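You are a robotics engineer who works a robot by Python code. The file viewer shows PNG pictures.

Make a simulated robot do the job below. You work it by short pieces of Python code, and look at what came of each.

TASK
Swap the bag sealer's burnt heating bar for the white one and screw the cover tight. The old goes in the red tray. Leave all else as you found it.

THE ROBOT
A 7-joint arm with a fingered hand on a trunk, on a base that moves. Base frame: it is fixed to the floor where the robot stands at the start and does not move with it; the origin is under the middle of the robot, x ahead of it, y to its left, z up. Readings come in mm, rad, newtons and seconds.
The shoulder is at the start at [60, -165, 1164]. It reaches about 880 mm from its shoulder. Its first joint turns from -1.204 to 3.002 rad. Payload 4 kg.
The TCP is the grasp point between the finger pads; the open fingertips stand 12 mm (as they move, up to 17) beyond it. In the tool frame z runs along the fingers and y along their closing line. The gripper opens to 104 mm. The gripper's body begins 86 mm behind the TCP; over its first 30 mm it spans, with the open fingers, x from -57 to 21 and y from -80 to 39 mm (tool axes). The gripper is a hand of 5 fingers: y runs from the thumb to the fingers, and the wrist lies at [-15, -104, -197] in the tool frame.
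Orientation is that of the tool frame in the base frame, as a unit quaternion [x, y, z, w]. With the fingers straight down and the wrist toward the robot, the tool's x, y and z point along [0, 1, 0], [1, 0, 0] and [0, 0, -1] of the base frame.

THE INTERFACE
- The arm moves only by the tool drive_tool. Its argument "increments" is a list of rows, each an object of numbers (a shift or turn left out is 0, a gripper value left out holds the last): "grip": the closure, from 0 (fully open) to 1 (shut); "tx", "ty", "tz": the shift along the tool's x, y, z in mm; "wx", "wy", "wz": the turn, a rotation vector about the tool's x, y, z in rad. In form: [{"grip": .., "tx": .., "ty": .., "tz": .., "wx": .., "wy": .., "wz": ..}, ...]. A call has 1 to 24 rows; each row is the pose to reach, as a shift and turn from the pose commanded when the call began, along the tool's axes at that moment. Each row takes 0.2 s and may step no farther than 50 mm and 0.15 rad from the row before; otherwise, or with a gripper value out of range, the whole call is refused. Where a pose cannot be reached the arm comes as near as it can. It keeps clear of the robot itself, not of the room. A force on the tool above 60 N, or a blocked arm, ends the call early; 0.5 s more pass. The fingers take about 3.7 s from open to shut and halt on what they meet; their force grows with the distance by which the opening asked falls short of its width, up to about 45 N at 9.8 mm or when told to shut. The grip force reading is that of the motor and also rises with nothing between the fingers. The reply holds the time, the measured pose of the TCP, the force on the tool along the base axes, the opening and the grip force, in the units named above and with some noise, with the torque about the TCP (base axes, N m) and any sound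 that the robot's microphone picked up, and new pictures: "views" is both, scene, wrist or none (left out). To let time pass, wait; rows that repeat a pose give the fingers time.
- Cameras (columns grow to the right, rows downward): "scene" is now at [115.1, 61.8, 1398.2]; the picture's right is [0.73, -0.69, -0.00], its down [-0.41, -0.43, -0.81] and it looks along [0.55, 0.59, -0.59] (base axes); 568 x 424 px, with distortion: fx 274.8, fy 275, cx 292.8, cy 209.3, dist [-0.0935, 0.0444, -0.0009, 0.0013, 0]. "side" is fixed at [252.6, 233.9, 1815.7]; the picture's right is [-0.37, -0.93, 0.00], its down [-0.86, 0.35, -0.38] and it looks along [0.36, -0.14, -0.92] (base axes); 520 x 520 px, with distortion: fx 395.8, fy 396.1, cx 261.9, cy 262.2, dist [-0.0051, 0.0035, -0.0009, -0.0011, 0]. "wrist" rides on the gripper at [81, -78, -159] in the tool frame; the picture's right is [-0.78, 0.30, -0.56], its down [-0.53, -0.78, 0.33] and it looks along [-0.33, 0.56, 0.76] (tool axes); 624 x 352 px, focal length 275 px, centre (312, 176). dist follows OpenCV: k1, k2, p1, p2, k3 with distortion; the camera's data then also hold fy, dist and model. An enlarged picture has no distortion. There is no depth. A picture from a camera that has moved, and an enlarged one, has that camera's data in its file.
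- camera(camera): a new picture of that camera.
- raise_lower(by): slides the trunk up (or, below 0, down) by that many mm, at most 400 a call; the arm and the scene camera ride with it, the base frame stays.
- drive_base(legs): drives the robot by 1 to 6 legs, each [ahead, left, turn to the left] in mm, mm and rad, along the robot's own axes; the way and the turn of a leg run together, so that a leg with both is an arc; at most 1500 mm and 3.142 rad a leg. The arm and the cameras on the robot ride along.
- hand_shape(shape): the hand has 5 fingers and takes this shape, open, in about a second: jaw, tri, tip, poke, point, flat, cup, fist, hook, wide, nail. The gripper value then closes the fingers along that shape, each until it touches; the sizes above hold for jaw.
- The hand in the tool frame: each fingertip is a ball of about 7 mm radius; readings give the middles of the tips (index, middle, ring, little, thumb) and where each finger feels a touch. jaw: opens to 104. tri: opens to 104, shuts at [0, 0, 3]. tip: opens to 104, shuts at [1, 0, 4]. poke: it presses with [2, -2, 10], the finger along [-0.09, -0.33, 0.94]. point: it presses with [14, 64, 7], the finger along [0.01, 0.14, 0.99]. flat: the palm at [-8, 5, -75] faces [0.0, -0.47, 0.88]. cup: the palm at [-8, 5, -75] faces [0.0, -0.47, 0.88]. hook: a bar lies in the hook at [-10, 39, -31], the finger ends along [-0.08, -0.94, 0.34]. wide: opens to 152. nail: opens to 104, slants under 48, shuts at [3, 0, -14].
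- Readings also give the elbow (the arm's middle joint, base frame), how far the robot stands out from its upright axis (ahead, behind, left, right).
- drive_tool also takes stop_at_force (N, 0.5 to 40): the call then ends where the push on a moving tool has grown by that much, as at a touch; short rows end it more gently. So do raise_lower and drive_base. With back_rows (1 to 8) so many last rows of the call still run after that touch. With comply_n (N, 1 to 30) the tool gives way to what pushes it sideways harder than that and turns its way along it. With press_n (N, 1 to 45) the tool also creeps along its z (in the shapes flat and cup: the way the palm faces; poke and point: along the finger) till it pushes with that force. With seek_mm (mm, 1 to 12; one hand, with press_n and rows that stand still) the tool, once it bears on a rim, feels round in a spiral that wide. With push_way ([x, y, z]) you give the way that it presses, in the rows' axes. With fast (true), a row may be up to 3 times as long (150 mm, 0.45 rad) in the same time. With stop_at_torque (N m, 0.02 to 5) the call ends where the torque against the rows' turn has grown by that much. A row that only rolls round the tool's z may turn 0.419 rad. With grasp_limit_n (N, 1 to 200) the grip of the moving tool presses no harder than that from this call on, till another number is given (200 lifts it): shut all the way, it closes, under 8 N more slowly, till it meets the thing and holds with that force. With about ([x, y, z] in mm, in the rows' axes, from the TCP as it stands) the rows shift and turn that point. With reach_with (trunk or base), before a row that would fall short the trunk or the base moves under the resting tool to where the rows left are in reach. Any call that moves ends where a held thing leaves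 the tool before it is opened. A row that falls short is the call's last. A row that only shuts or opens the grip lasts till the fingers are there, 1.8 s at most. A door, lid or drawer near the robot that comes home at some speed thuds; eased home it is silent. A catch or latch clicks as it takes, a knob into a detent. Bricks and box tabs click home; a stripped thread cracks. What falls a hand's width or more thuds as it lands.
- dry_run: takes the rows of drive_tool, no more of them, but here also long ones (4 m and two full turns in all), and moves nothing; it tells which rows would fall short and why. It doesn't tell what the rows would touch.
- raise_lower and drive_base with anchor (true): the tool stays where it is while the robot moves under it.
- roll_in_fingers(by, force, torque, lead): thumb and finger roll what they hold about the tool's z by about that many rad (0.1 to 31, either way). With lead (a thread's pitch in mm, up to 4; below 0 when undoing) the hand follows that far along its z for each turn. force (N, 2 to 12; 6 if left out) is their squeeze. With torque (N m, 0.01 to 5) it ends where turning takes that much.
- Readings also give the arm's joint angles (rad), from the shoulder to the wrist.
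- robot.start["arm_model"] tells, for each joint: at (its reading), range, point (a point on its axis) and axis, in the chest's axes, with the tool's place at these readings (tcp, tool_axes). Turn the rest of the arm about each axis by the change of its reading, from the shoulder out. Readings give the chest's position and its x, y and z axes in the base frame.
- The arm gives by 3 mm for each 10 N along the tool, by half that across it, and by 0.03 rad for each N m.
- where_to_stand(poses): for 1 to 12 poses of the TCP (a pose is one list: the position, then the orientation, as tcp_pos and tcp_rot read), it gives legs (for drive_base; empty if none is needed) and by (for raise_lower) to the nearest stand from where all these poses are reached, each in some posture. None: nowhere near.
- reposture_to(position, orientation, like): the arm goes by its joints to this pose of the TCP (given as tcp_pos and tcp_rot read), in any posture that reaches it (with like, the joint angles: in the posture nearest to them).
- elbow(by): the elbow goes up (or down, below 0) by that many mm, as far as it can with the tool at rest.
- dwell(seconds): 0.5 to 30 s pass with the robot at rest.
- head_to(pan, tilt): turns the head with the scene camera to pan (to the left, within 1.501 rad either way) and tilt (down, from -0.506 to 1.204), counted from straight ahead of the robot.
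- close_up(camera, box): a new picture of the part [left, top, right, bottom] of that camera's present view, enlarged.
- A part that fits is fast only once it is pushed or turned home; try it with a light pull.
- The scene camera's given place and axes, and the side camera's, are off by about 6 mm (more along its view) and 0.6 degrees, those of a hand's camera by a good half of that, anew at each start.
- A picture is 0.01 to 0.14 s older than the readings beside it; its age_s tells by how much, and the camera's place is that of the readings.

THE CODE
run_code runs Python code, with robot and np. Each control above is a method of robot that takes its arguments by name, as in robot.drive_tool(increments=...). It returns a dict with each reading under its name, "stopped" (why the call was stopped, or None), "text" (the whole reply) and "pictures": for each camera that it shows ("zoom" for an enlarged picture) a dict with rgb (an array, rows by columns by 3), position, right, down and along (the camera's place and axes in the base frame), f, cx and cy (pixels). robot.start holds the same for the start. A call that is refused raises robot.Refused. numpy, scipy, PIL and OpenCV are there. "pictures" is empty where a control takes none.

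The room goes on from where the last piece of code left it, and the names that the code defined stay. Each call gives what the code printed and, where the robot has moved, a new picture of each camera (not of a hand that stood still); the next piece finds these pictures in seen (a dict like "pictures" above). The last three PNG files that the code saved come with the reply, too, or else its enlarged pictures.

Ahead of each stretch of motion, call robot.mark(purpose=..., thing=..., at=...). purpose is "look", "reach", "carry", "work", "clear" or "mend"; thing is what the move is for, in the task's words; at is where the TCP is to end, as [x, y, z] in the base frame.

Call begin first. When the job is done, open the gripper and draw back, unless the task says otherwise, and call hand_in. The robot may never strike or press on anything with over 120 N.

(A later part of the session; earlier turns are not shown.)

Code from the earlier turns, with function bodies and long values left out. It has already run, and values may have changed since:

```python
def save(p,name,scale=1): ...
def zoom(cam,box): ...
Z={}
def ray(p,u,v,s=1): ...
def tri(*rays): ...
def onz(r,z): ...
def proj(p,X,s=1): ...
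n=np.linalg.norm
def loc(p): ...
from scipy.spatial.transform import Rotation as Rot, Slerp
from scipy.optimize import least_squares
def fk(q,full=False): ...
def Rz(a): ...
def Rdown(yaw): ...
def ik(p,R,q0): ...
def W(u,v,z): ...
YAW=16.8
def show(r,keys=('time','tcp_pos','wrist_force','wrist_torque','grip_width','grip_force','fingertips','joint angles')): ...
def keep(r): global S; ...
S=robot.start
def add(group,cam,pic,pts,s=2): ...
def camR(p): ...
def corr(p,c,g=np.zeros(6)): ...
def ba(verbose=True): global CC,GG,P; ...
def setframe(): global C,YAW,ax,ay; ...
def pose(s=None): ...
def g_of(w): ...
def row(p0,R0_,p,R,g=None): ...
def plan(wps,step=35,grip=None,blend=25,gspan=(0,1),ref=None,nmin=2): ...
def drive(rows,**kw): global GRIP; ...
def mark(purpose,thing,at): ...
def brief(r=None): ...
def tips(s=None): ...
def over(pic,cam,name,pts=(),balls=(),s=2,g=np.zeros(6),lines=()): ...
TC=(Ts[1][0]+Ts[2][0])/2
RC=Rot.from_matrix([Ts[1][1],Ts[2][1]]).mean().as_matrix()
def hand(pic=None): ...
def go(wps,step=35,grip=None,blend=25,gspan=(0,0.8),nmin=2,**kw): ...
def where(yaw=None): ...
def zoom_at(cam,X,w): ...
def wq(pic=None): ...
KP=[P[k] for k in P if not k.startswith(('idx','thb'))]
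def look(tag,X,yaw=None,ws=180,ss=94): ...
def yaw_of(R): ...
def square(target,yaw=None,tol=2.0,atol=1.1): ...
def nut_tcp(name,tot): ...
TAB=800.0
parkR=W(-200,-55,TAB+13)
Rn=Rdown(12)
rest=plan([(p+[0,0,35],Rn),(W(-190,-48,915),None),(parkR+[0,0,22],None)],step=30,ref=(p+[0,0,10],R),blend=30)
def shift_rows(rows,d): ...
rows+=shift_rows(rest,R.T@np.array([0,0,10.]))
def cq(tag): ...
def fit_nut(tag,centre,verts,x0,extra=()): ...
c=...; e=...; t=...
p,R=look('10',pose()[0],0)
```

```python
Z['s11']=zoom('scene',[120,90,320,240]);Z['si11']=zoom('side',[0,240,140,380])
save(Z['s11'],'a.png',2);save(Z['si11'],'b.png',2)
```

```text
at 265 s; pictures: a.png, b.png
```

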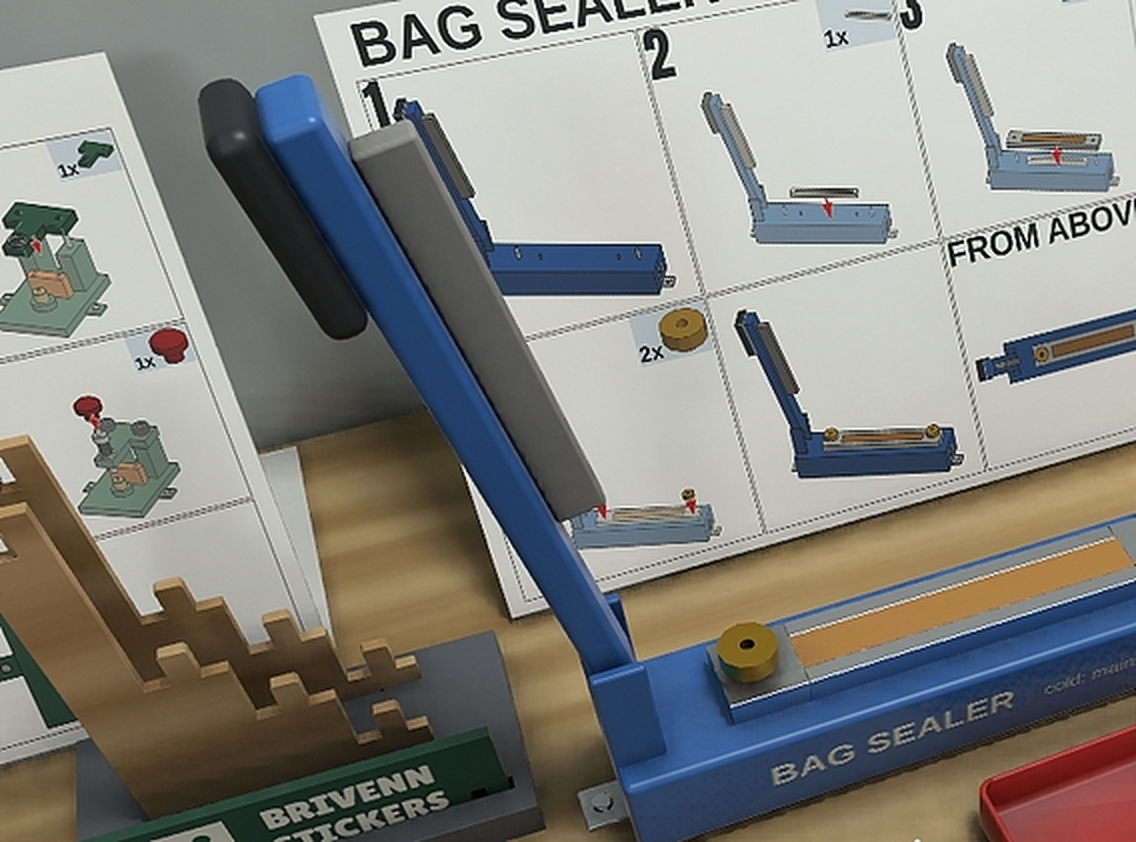

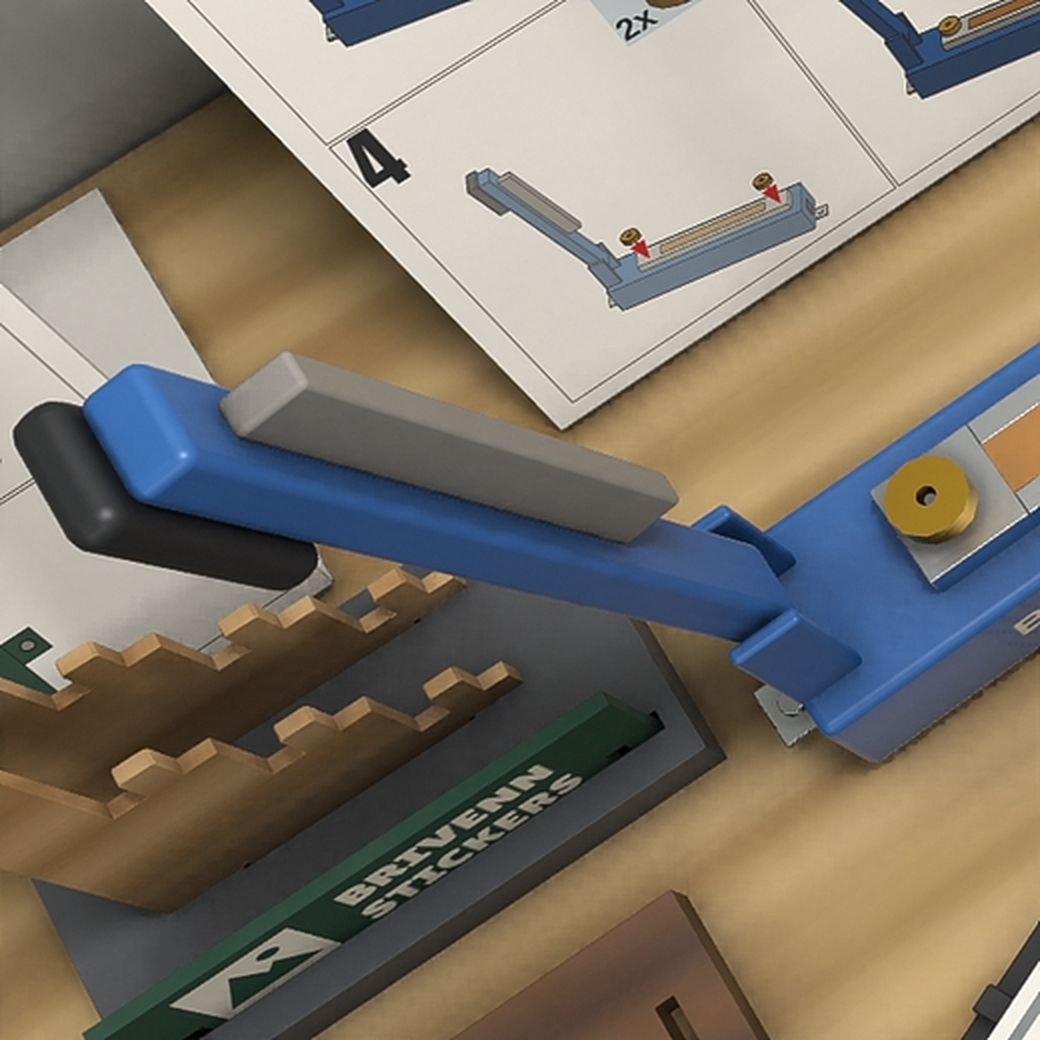

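```python
for k,(a,b) in {'padTF':((416,137),(303,383)),'padBF':((605,503),(679,500)),'armTF':((314,121),(184,455)),'brkT':((641,663),(797,613)),'brkB':((667,752),(862,660)),'cardBL':((511,618),(561,429))}.items():
    X,e=tri(ray(cq('s11'),*a,2),ray(cq('si11'),*b,2));print(k,loc(X),e)
X,e=tri(ray(cq('s11'),314,15,2),ray(corr(Z['sc_all'],CC['scene']),548,114,2));print('cardTL',loc(X),e)
# camera block corners in tool frame (scene s10 vs. its known place)
def box_pts(lo,hi,k=5): return np.array(np.meshgrid(*[np.linspace(a,b,k) for a,b in zip(lo,hi)])).reshape(3,-1).T
cam_pts=TC+box_pts([-18,-18,-22],[18,18,6])@RC.T
brk_pts=np.array([TC-RC[:,2]*10+(np.array([15,-95,-170])-TC+RC[:,2]*10)*t for t in np.linspace(0,1,8)])
body=box_pts([-57,-80,-129],[24,39,-50],9)
idx=np.array([[0,26,4],[3,36,-15],[8,42,-38],[10,38,-65]])
obs=[]
for z in np.linspace(895,1170,56):
    u0=157+(z-900)*0.176
    obs+=[[u,v,z] for u in (u0,u0+10,u0+20) for v in (-17,0,17)]
    if 980<z<1150: obs+=[[u,v,z] for u in (u0-19,u0-10) for v in (-8,8)]
obs+=[[u,v,z] for u in (151,165,175) for v in (-26,-18,18,26) for z in np.linspace(856,912,8)]
OB=np.array([W(*o) for o in obs])
from scipy.spatial import cKDTree
tr=cKDTree(OB)
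q=np.array(S['joint angles']);ch=np.array(S['chest position'])
for yaw in range(-10,100,10):
    R=Rdown(yaw);p=P['nutL']-[0,0,2]
    qq,e=ik(p-ch,R,np.array([1.45,0.5,-1.6,1.7,-2.2,1.1,-2.2]))
    print(yaw,'cam %.0f brk %.0f body %.0f idx %.0f'%(tr.query(p+cam_pts@R.T)[0].min(),tr.query(p+brk_pts@R.T)[0].min()-8,tr.query(p+body@R.T)[0].min(),tr.query(p+idx@R.T)[0].min()-9),qq,round(e,1))
qs=corr(Z['si_L'],CC['side'])
for uv in [(441,397),(475,403),(500,427),(509,461),(498,495),(471,520),(438,530),(404,525),(378,501),(371,466),(381,432),(408,407)]:
    d=onz(ray(qs,*uv,2),P['nutL'][2])-P['nutL'];print(n(d).round(1),(np.degrees(np.arctan2(d[1],d[0]))%30).round(1),end='; ')
```

```text
padTF [ 182.69   -5.61 1151.82] [0.42, 0.42]
padBF [154.41  -5.47 991.38] [0.2, 0.2]
armTF [ 208.5   -13.61 1166.48] [0.2, 0.2]
brkT [156.95 -21.7  914.56] [0.83, 0.83]
brkB [156.52 -23.12 855.02] [0.06, 0.06]
cardBL [205.71 138.45 804.35] [0.28, 0.28]
cardTL [ 205.34  294.99 1062.19] [0.01, 0.01]
-10 cam 2 brk 21 body 15 idx 46 [ 1.39  0.35 -1.6   1.65 -2.39  1.46 -1.59] 0.0
0 cam 17 brk 34 body 17 idx 41 [ 1.39  0.4  -1.6   1.68 -2.38  1.34 -1.75] 0.0
10 cam 31 brk 50 body 22 idx 35 [ 1.4   0.44 -1.6   1.69 -2.34  1.21 -1.92] 0.0
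20 cam 45 brk 66 body 21 idx 27 [ 1.4   0.48 -1.61  1.69 -2.28  1.09 -2.11] 0.0
30 cam 58 brk 79 body 19 idx 20 [ 1.41  0.51 -1.61  1.67 -2.18  0.97 -2.33] 0.0
40 cam 72 brk 92 body 15 idx 13 [ 1.41  0.53 -1.6   1.63 -2.04  0.89 -2.59] 0.0
50 cam 84 brk 105 body 12 idx 6 [ 1.37  0.53 -1.55  1.58 -1.88  0.86 -2.9 ] 0.0
60 cam 95 brk 114 body 4 idx 2 [ 1.71  0.47 -2.03  1.58 -1.58  0.52 -3.  ] 13.3
70 cam 104 brk 122 body 4 idx -1 [ 1.83  0.41 -2.23  1.64 -1.57  0.35 -3.  ] 37.4
80 cam 112 brk 129 body 4 idx 1 [ 1.94  0.23 -2.57  1.4  -2.86 -0.47 -1.66] 22.1
90 cam 120 brk 134 body 4 idx 2 [ 1.91  0.21 -2.57  1.31 -2.86 -0.63 -1.79] 26.8
14.2 13.7; 14.0 13.9; 13.8 11.8; 14.3 10.0; 14.5 10.8; 14.4 12.4; 14.1 15.0; 14.0 15.7; 13.8 13.1; 13.7 10.3; 14.3 10.3; 14.3 11.4;
at 265 s; pictures: none, as the robot has not moved
```

```python
def Rlean(yaw,lean): return Rdown(yaw)@Rot.from_euler('y',lean,degrees=True).as_matrix()
print(Rlean(0,15)@np.array([0,0,-100]))
PIN=np.array([0.5,0,3.4])
for lean in (10,15,20):
  print('lean',lean)
  for yaw in range(-48,56,15):
    R=Rlean(yaw,lean);p=P['nutL']-[0,0,5.5]-R@PIN
    qq,e=ik(p-ch,R,np.array([1.4,0.5,-1.6,1.7,-2.2,1.1,-2.2]))
    pts=fk(qq,True)[2];fa=np.array([pts[3]+(pts[5]-pts[3])*t for t in np.linspace(0,1,10)]+[pts[6]])+ch
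    print(yaw,'cam %.0f brk %.0f body %.0f idx %.0f arm %.0f'%(tr.query(p+cam_pts@R.T)[0].min(),tr.query(p+brk_pts@R.T)[0].min()-8,tr.query(p+body@R.T)[0].min(),tr.query(p+idx@R.T)[0].min()-9,tr.query(fa)[0].min()-50),qq,round(e,1))
```

```text
[  0.   -25.88  96.59]
lean 10
-48 cam 1 brk -4 body 2 idx 58 arm 8 [ 1.3   0.23 -1.5   1.57 -2.46  1.79 -0.99] 0.0
-33 cam 1 brk -3 body 9 idx 54 arm 25 [ 1.3   0.32 -1.51  1.66 -2.49  1.63 -1.2 ] 0.0
-18 cam 1 brk 15 body 22 idx 49 arm 38 [ 1.31  0.41 -1.52  1.71 -2.48  1.44 -1.42] 0.0
-3 cam 22 brk 37 body 29 idx 43 arm 50 [ 1.31  0.48 -1.52  1.73 -2.42  1.24 -1.67] 0.0
12 cam 42 brk 58 body 35 idx 36 arm 60 [ 1.33  0.53 -1.53  1.71 -2.29  1.05 -1.97] 0.0
27 cam 62 brk 78 body 33 idx 29 arm 69 [ 1.35  0.56 -1.54  1.64 -2.07  0.89 -2.35] 0.0
42 cam 76 brk 95 body 26 idx 19 arm 76 [ 1.3   0.55 -1.46  1.54 -1.81  0.87 -2.82] 0.0
lean 15
-48 cam 1 brk -4 body 4 idx 58 arm 20 [ 1.26  0.27 -1.47  1.64 -2.54  1.77 -0.95] 0.0
-33 cam 2 brk 2 body 14 idx 54 arm 37 [ 1.26  0.37 -1.48  1.72 -2.55  1.59 -1.16] 0.0
-18 cam 6 brk 24 body 26 idx 49 arm 50 [ 1.26  0.45 -1.48  1.76 -2.52  1.38 -1.39] 0.0
-3 cam 27 brk 44 body 33 idx 43 arm 61 [ 1.27  0.52 -1.48  1.75 -2.42  1.17 -1.65] 0.0
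12 cam 47 brk 65 body 40 idx 36 arm 71 [ 1.3   0.57 -1.5   1.71 -2.25  0.97 -1.98] 0.0
27 cam 66 brk 82 body 37 idx 30 arm 79 [ 1.31  0.58 -1.5   1.62 -1.99  0.84 -2.4 ] 0.0
42 cam 80 brk 96 body 30 idx 21 arm 85 [ 1.25  0.55 -1.39  1.5  -1.72  0.88 -2.91] 0.1
lean 20
-48 cam 0 brk -7 body 8 idx 58 arm 33 [ 1.21  0.31 -1.44  1.7  -2.63  1.74 -0.91] 0.0
-33 cam 2 brk 14 body 19 idx 54 arm 49 [ 1.21  0.41 -1.44  1.77 -2.62  1.54 -1.12] 0.0
-18 cam 14 brk 34 body 29 idx 49 arm 61 [ 1.21  0.5  -1.44  1.79 -2.56  1.32 -1.36] 0.0
-3 cam 34 brk 55 body 37 idx 43 arm 72 [ 1.23  0.56 -1.45  1.77 -2.43  1.09 -1.64] 0.0
12 cam 54 brk 73 body 44 idx 36 arm 81 [ 1.27  0.6  -1.48  1.7  -2.21  0.89 -1.99] 0.0
27 cam 71 brk 87 body 41 idx 30 arm 88 [ 1.28  0.6  -1.46  1.59 -1.9   0.8  -2.47] 0.0
42 cam 84 brk 100 body 34 idx 23 arm 93 [ 1.2   0.54 -1.31  1.45 -1.64  0.91 -2.98] 0.1
at 265 s; pictures: none, as the robot has not moved
```

```python
parkR_pose=hand()
mark('clear','right cover nut',parkR_pose[0]+[0,0,60])
r=drive([{'grip':g_of(40)}]);
gL=P['nutL']+[0,0,-1.8]
mark('reach','left cover nut',gL)
p,R=hand()
r=go([(p+[0,0,45],None),(W(-175,-50,915),None),(W(95,-6,925),Rdown(5)),(gL+[0,0,20],Rdown(3))],step=42,blend=35,grip=g_of(42));brief()
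p,R=look('12',P['nutL'],0)
Z['si12']=zoom('side',[30,230,190,390]);save(Z['si12'],'c.png',2)
```

```text
time: 269.4
tcp_pos: [625.6, 439.5, 901.1]
tcp_rot: [0.689, 0.725, -0.004, -0.001]
wrist_force: [0.0, -0.1, 0.2]
wrist_torque: [-0.02, 0.0, 0.01]
grip_width: 41.9
grip_force: 0.0
fingertips: [[0.4, 28.2, 4.2], [-8.8, -4.3, -47.6], [-25.7, -7.2, -55.1], [-36.1, -7.8, -62.2], [0.9, -28.9, 2.6]]
joint angles: [1.466, 0.417, -1.625, 1.707, -2.311, 1.314, -1.785]
joints allow a turn about the tool's z of: [2.269, -0.873]
chest position: [42.0, 402.8, 1163.7]
  local [107.07  -2.23 901.1 ] rot err [ -0.3    0.37 -13.6 ] F tool [-0.1  -0.01 -0.2 ]
hand [628.75 439.86 900.46] loc [106.52   0.89 900.46] rot [-0.12  0.32  3.09]
at 269 s; pictures: scene, wrist, side, a.png, b.png, c.png
```

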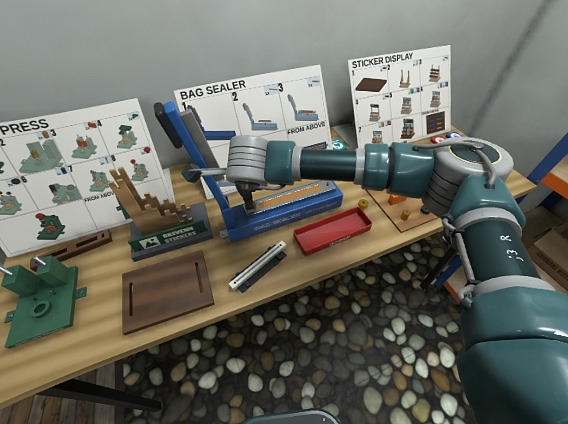

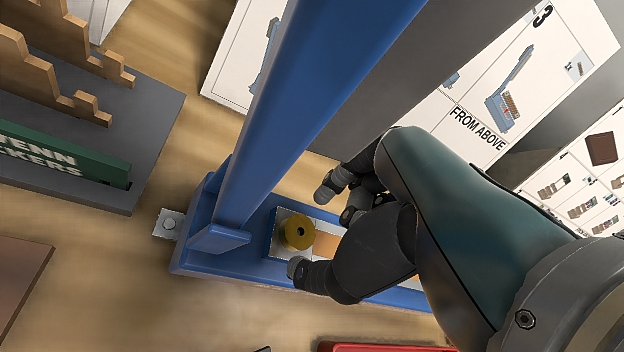

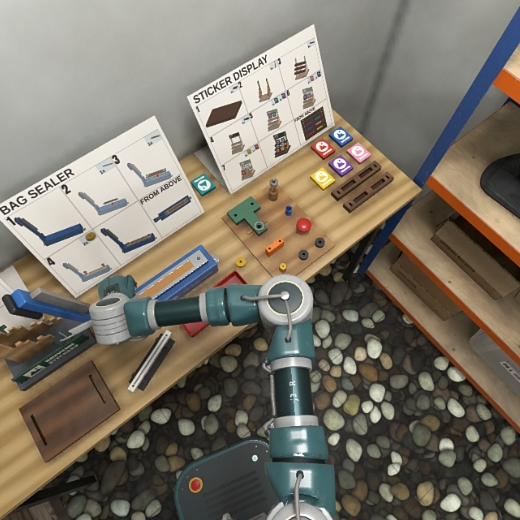

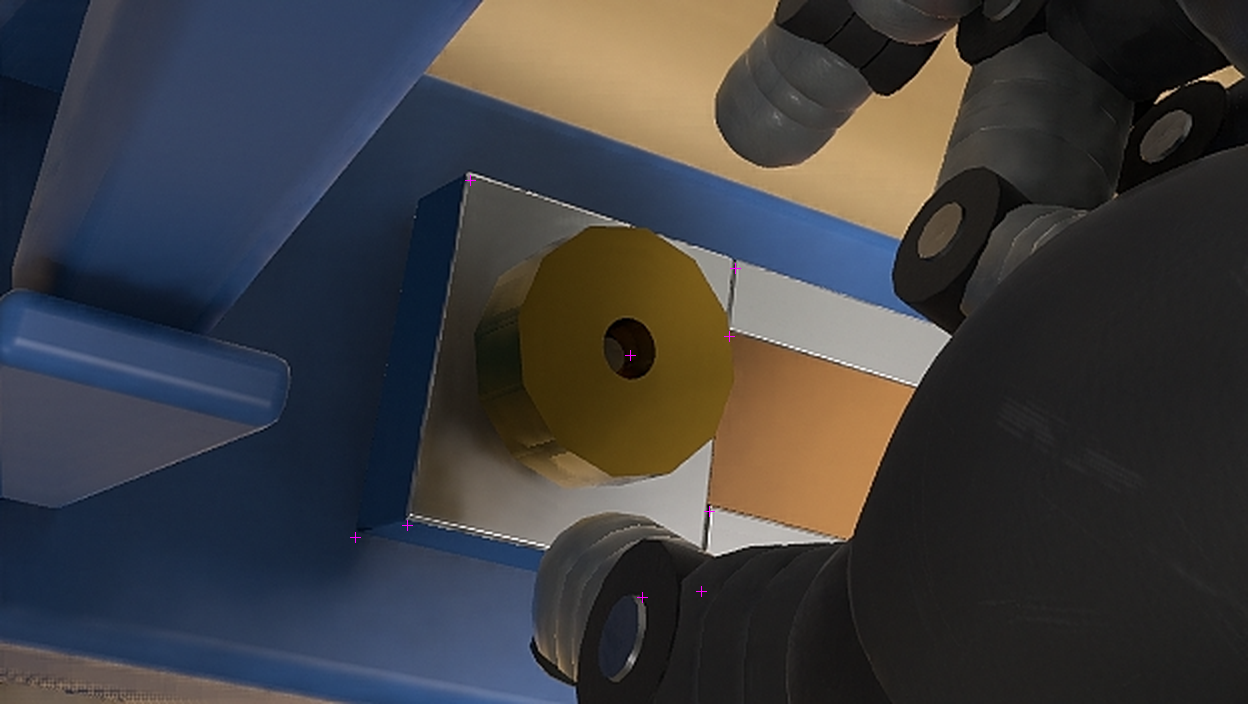

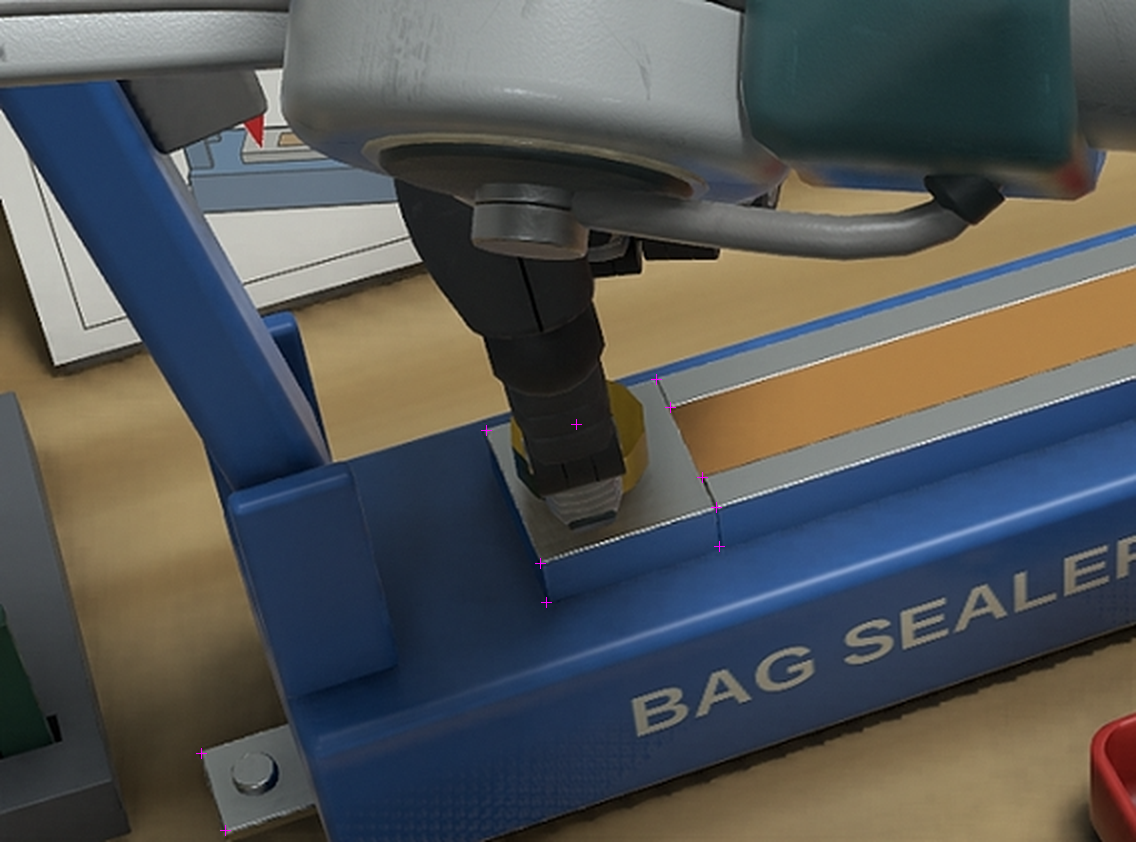

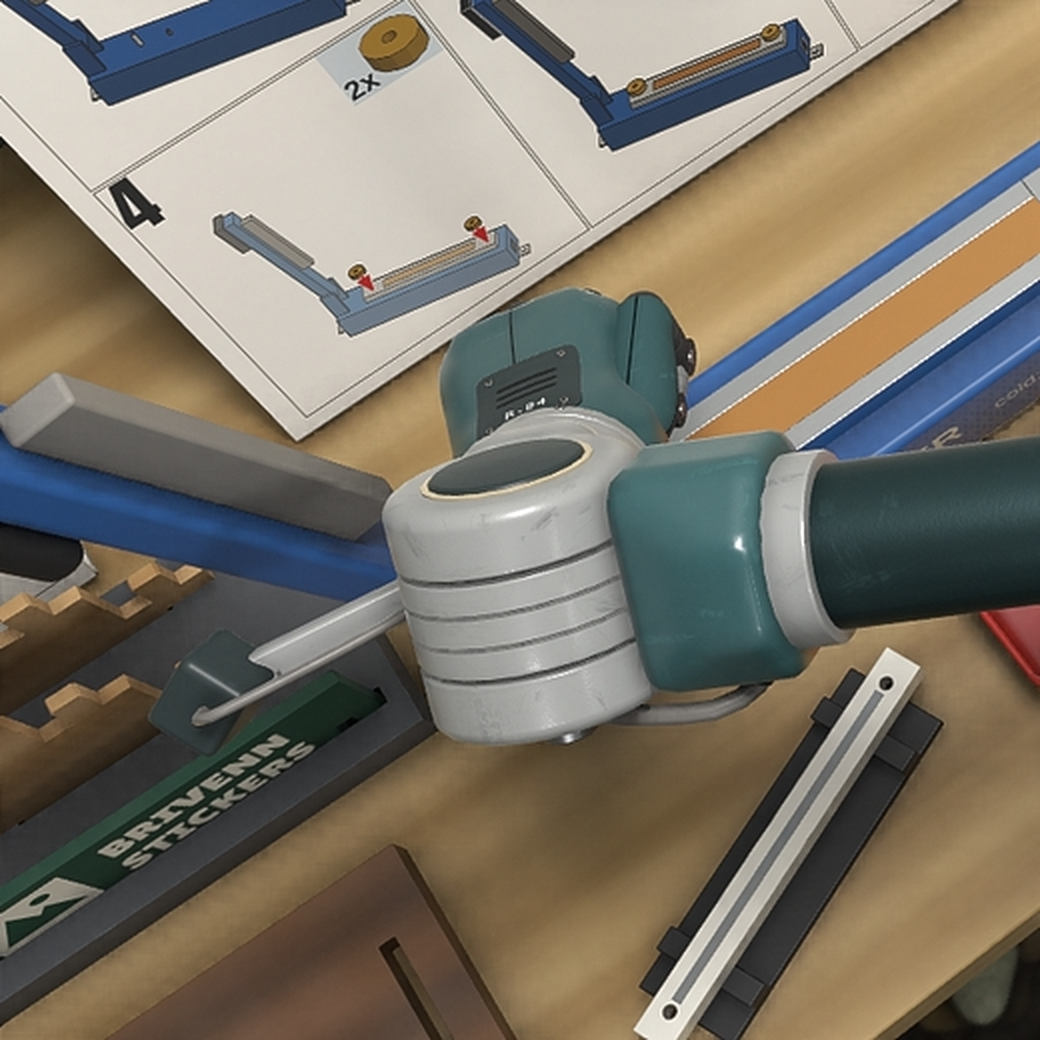

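```python
add('w12','wrist','w12',{'nutL':(629,348),'covBL':(468,173),'covFL':(408,517),'covFLb':(359,529),'seamLB':(735,259),'orLB':(730,330),'orLF':(710,505)})
ba(False);setframe();KP=[P[k] for k in P if not k.startswith(('idx','thb'))];print(P['nutL'],P['nutR'],YAW)
p,R=hand();d=onz(ray(wq(Z['w12']),629,348,2),(R.T@(P['nutL']-p))[2]);print(d,R.T@(P['nutL']-p))
gL=p+R@d+[0,0,-1.8]-Rdown(0)@np.array([0.6,0,0])
mark('reach','left cover nut',gL)
r=go([(gL,Rdown(0))],step=14,grip=g_of(37));brief();p,R=where(0)
Z['w13']=zoom_at('wrist',P['nutL'],180);over(Z['w13'],'wrist','a.png',KP);print(R.T@(P['nutL']-p))
```

```text
rms 0.6063252788739426 sd nutR [1.29 1.13 2.73] sd wrist [1.96 1.24 2.09 2.25 1.84 1.89]
scene [ 0.47 -1.35 -9.48 -3.75  4.62 -6.06]
side [ 0.23  2.7  -0.49  3.17  1.84  1.27]
wrist [-3.06 -1.55 -3.17  2.94 -1.7   2.76]
s0 [-0.05  0.13 -0.05  0.55 -0.21 -0.37]
si [ 0.  0. -0.  0.  0.  0.]
s1 [-0.08 -0.11  0.08 -0.27  0.24  0.43]
w1 [-0.21 -0.17 -0.09  0.39  0.44  0.56]
w2 [ 0.27  0.06 -0.18  0.44 -0.18 -0.65]
s2 [ 0.16 -0.06 -0.01 -0.38 -0.05 -0.34]
w3 [-0.17 -0.15  0.34  0.23 -0.38  0.03]
s3 [-0.03  0.02 -0.05 -0.06  0.23  0.02]
w12 [ 0.    0.2  -0.11 -0.69 -0.11  0.42]
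[627.74 441.12 882.62] [689.11 233.46 882.66] 16.46270660204944
[ 1.5  -0.53 17.84] [ 1.35 -0.83 17.84]
time: 270.3
tcp_pos: [626.6, 441.7, 881.7]
tcp_rot: [0.707, 0.707, 0.001, 0.0]
wrist_force: [-0.4, -0.3, -0.7]
wrist_torque: [-0.02, -0.05, 0.03]
grip_width: 37.7
grip_force: 0.1
fingertips: [[-0.2, 25.9, 4.3], [-8.8, -4.3, -47.6], [-25.7, -7.2, -55.1], [-36.3, -8.5, -61.2], [-0.1, -26.3, 2.8]]
joint angles: [1.433, 0.398, -1.642, 1.693, -2.361, 1.326, -1.714]
joints allow a turn about the tool's z of: [2.269, -0.873]
chest position: [41.9, 402.7, 1163.6]
  local [109.15  -0.93 881.7 ] rot err [  0.09  -0.07 -16.46] F tool [-0.3 -0.4  0.7]
hand [626.62 442.29 882.45] loc [109.7   -0.75 882.45] rot [ 0.14 -0.14  0.01]
[-1.16  1.12 -0.17]
at 270 s; pictures: scene, wrist, side, a.png
```

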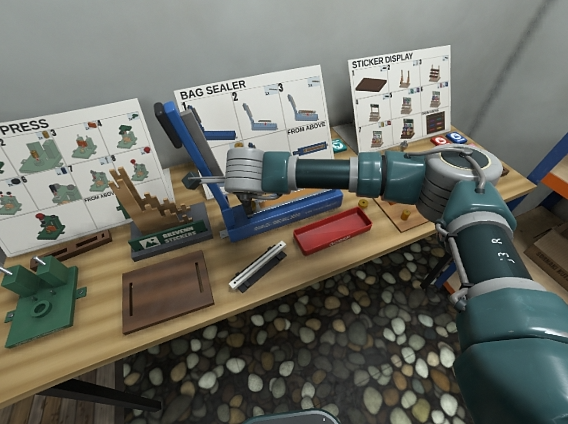

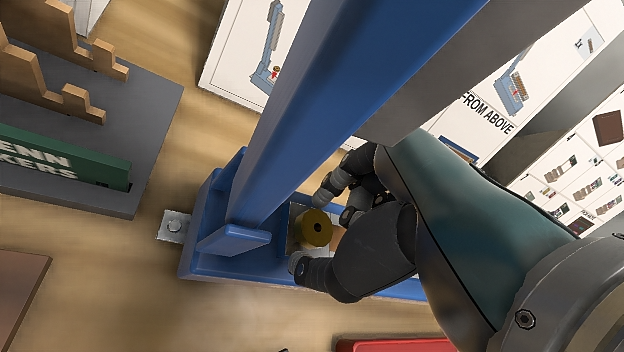

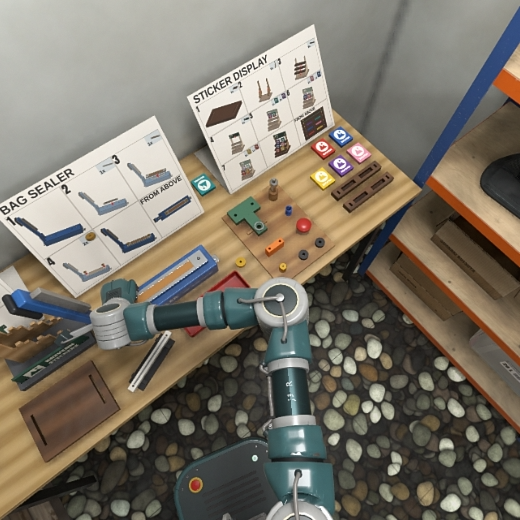

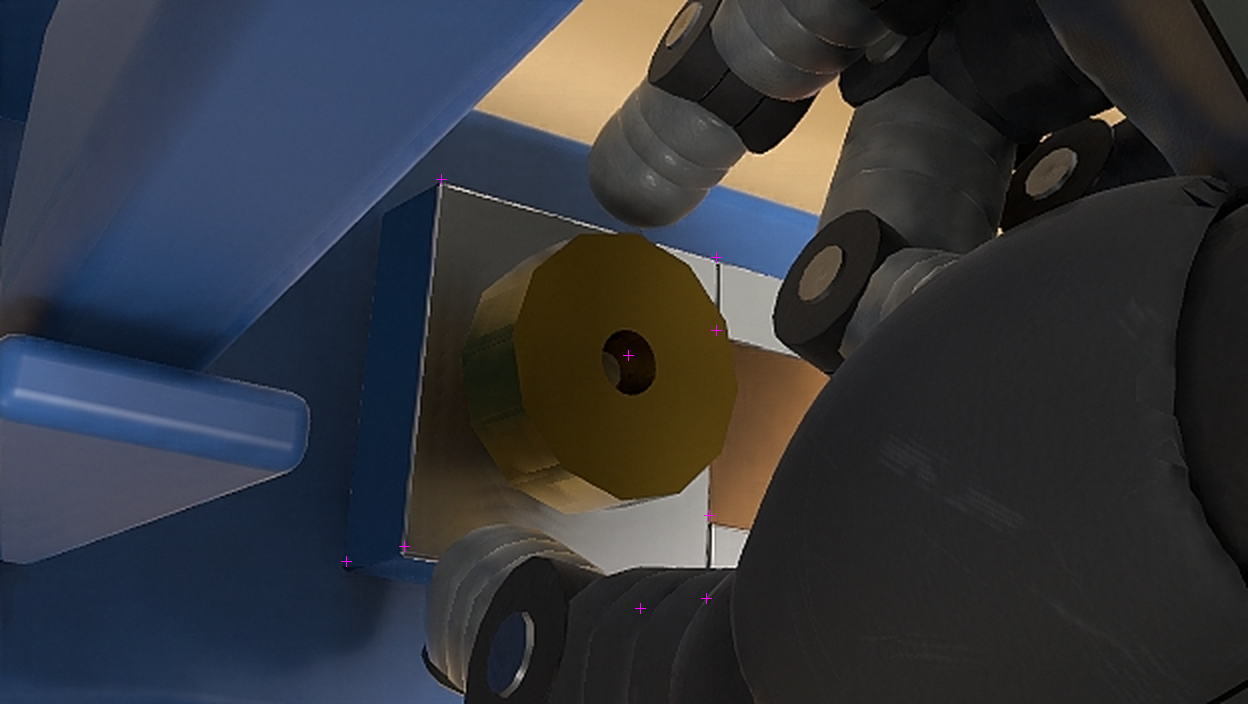

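```python
mark('work','left cover nut',gL+[0,0,4.5])
o={'tx':-1.2,'ty':0.4,'tz':1.4}
r=drive([o,{**o,'grip':1.0},{**o,'grip':1.0}],grasp_limit_n=8);brief()
r=drive([{'wz':-a,'tz':-a/6.283} for a in (0.1,0.3,0.52,0.7,0.785)]);brief();p,R=where(0)
Z['w14']=zoom_at('wrist',P['nutL'],180);over(Z['w14'],'wrist','a.png',KP);print(R.T@(P['nutL']-p))
Z['si14']=zoom('side',[30,230,190,390]);save(Z['si14'],'c.png',2)
```

```text
time: 272.2
tcp_pos: [625.4, 441.6, 880.1]
tcp_rot: [0.707, 0.707, 0.001, 0.001]
wrist_force: [0.2, 0.3, -0.1]
mean force: [0.26, 0.09, 0.14]
wrist_torque: [0.0, -0.04, 0.0]
grip_width: 24.1
grip_force: 8.0
fingertips: [[-0.7, 18.3, 3.8], [-8.7, -2.8, -53.9], [-24.8, -6.9, -60.8], [-35.6, -7.1, -67.1], [0.0, -18.0, 2.3]]
touch: [[1.2, 14.7, 4.1], -, -, -, [0.7, -12.6, 1.4]]
joint angles: [1.431, 0.4, -1.646, 1.695, -2.365, 1.323, -1.712]
joints allow a turn about the tool's z of: [2.269, -0.873]
chest position: [42.0, 402.7, 1163.6]
  local [109.39  -2.11 880.1 ] rot err [  0.02  -0.16 -16.46] F tool [0.3 0.2 0.1]
time: 273.6
tcp_pos: [625.2, 441.1, 880.0]
tcp_rot: [0.382, 0.924, 0.0, 0.003]
wrist_force: [-1.8, -1.8, -0.5]
wrist_torque: [0.01, -0.01, -0.06]
grip_width: 25.0
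grip_force: 8.0
fingertips: [[-0.1, 17.8, 3.0], [-9.3, -2.9, -58.4], [-24.6, -5.2, -64.4], [-37.2, -5.7, -70.8], [0.0, -18.0, 2.3]]
touch: [[0.1, 14.0, 3.9], -, -, -, [-0.5, -13.4, 1.9]]
joint angles: [1.471, 0.532, -1.682, 1.627, -1.943, 0.808, -2.691]
joints allow a turn about the tool's z of: [3.142, -0.175]
chest position: [41.6, 402.4, 1163.8]
  local [108.97  -2.45 880.  ] rot err [-0.21 -0.28 28.61] F tool [ 0.01 -2.55  0.49]
hand [627.83 442.05 879.67] loc [109.14   0.34 879.67] rot [ 0.02 -0.25 45.24]
[-0.6  -0.7  -2.95]
at 274 s; pictures: scene, wrist, side, a.png, c.png
```

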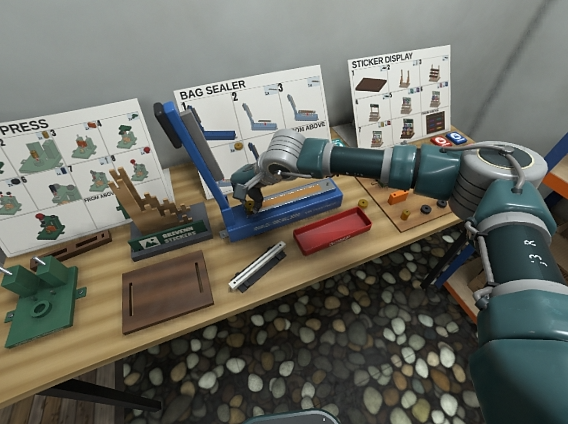

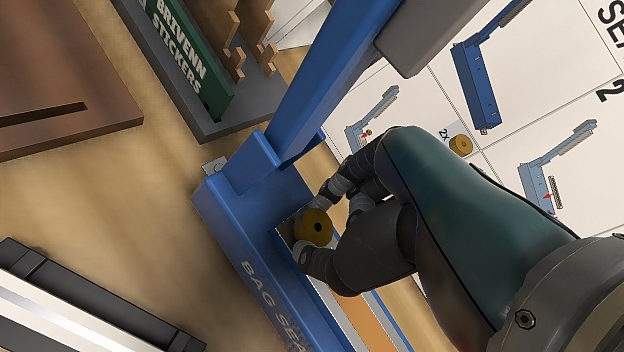

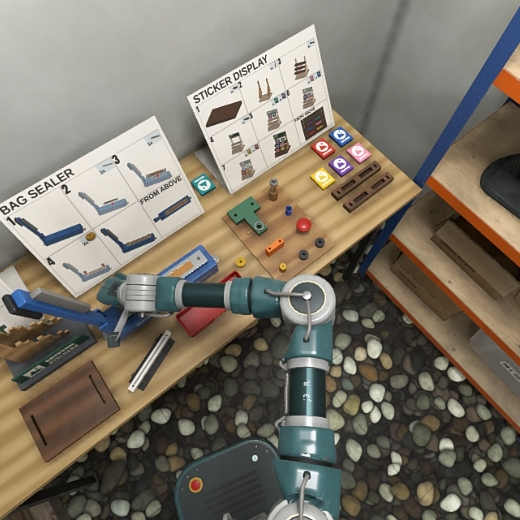

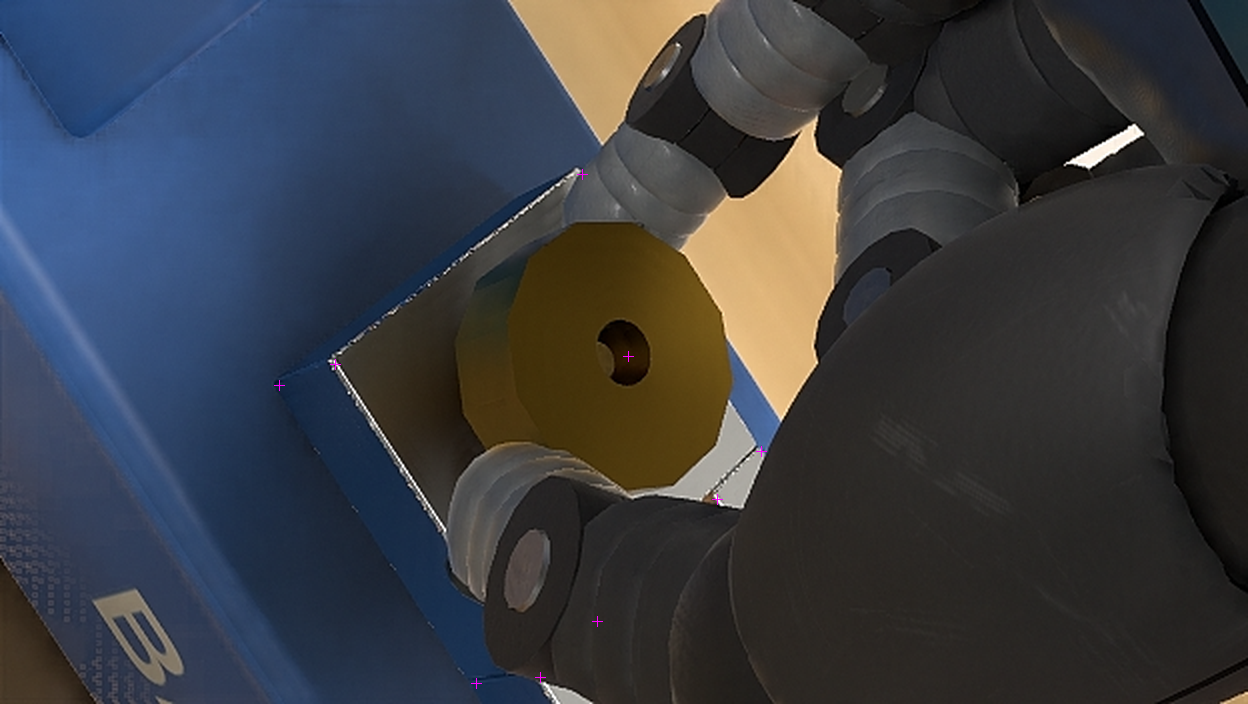

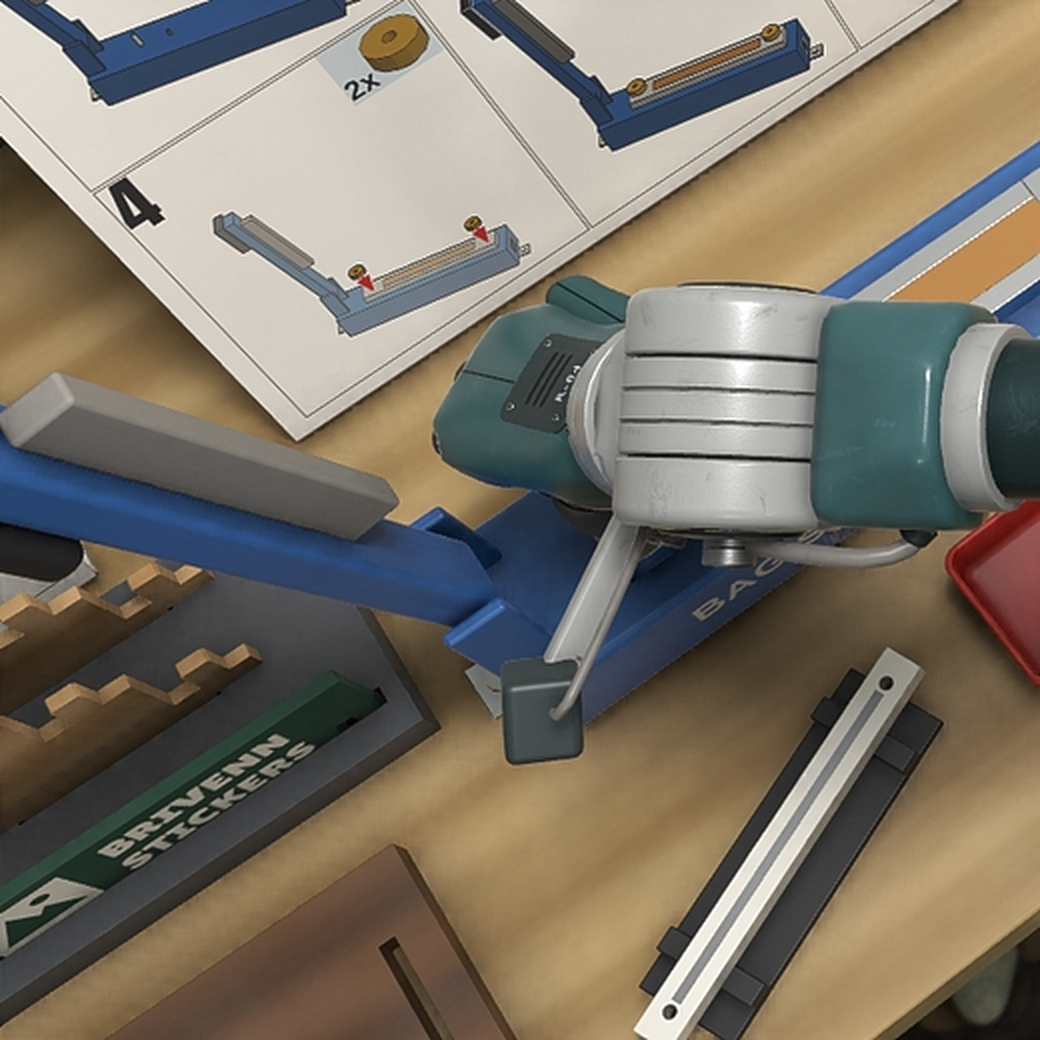

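```python
ST=0.785
FR=(0.13,0.39,0.67,0.9,1.0)
def line(tag=''):
    p,R=pose();t=S.get('touch');f=np.array(S.get('mean force',S['wrist_force']))
    print(tag,'t',S['time'],p,'yaw %.1f'%yaw_of(R),'Ft',R.T@f,'Tz',S['wrist_torque'][2],'w',S['grip_width'],'gf',S['grip_force'],S['fingertips'][0],S['fingertips'][4],'touch',None if t is None else [t[0],t[4]] if not isinstance(t,str) else t,S['stopped'] or '',[l for l in S['text'].split('\n') if 'sound' in l or 'hear' in l] or '')
def undo_stroke():
    drive([{'grip':g_of(36)}]+[{'wz':ST*a} for a in FR]+[{'wz':ST},{'wz':ST,'grip':1.0}],grasp_limit_n=8)
    if S['stopped'] or not 21<S['grip_width']<29 or n(S['wrist_force'])>12: line('!! close');return False
    drive([{'wz':-ST*a,'tz':-ST*a/6.283} for a in FR]);line()
    return not(S['stopped'] or not 21<S['grip_width']<29 or n(S['wrist_force'])>12)
nst=1
for i in range(7):
    if not undo_stroke():break
    nst+=1
print(nst)
p,R=look('15',P['nutL'],0);print(R.T@(P['nutL']-p))
```

```text
t 279.9 [625.1 441.4 880.5] yaw 44.8 Ft [-3.12 -0.27 -1.69] Tz -0.01 w 22.7 gf 8.0 [0.2, 18.5, 4.1] [0.2, -17.9, 3.6] touch [[0.1, 12.7, 3.7], [-1.1, -12.5, 3.5]]  
 t 285.7 [625.1 441.5 880.5] yaw 45.1 Ft [-1.2  -1.91 -0.01] Tz -0.02 w 23.6 gf 8.0 [0.2, 17.9, 3.8] [1.1, -18.2, 2.8] touch [[1.0, 13.0, 4.1], [-0.1, -13.1, 2.9]]  
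 t 291.1 [625.1 441.1 880.3] yaw 44.9 Ft [-0.78 -1.62 -0.41] Tz -0.02 w 24.8 gf 7.9 [0.9, 18.2, 3.8] [0.8, -17.6, 2.7] touch [[1.2, 14.2, 3.5], [0.4, -12.4, 3.1]]  
 t 296.8 [626.3 441.5 880.5] yaw 45.1 Ft [-2.33 -2.61 -1.32] Tz -0.03 w 23.2 gf 7.7 [0.2, 17.8, 3.7] [-0.1, -18.9, 2.8] touch [[0.9, 13.8, 3.7], [-1.0, -12.9, 3.4]]  
 t 302.3 [625.8 441.8 880. ] yaw 45.0 Ft [ 1.06 -1.91 -0.51] Tz -0.04 w 24.4 gf 8.1 [-0.2, 18.0, 3.2] [0.0, -19.1, 3.5] touch [[0.7, 12.3, 3.5], [-1.4, -12.8, 3.0]]  
 t 307.7 [624.1 441.3 881.4] yaw 45.0 Ft [ 0.42 -1.7   0.2 ] Tz -0.04 w 23.0 gf 7.7 [0.6, 19.6, 4.1] [0.9, -17.9, 3.1] touch [[1.3, 13.4, 3.6], [-0.3, -12.1, 2.7]]  
 t 313.0 [624.6 442.6 882.5] yaw 45.0 Ft [-1.49 -1.06 -0.69] Tz -0.01 w 23.3 gf 7.9 [1.1, 19.0, 3.5] [-0.2, -18.3, 2.7] touch [[1.8, 13.9, 3.7], [-0.4, -12.9, 2.7]]  
8
hand [626.51 441.5  881.08] loc [108.98  -1.08 881.08] rot [-0.15 -0.29 45.04]
[-1.14  0.61 -1.53]
at 313 s; pictures: scene, wrist, side, a.png, b.png
```

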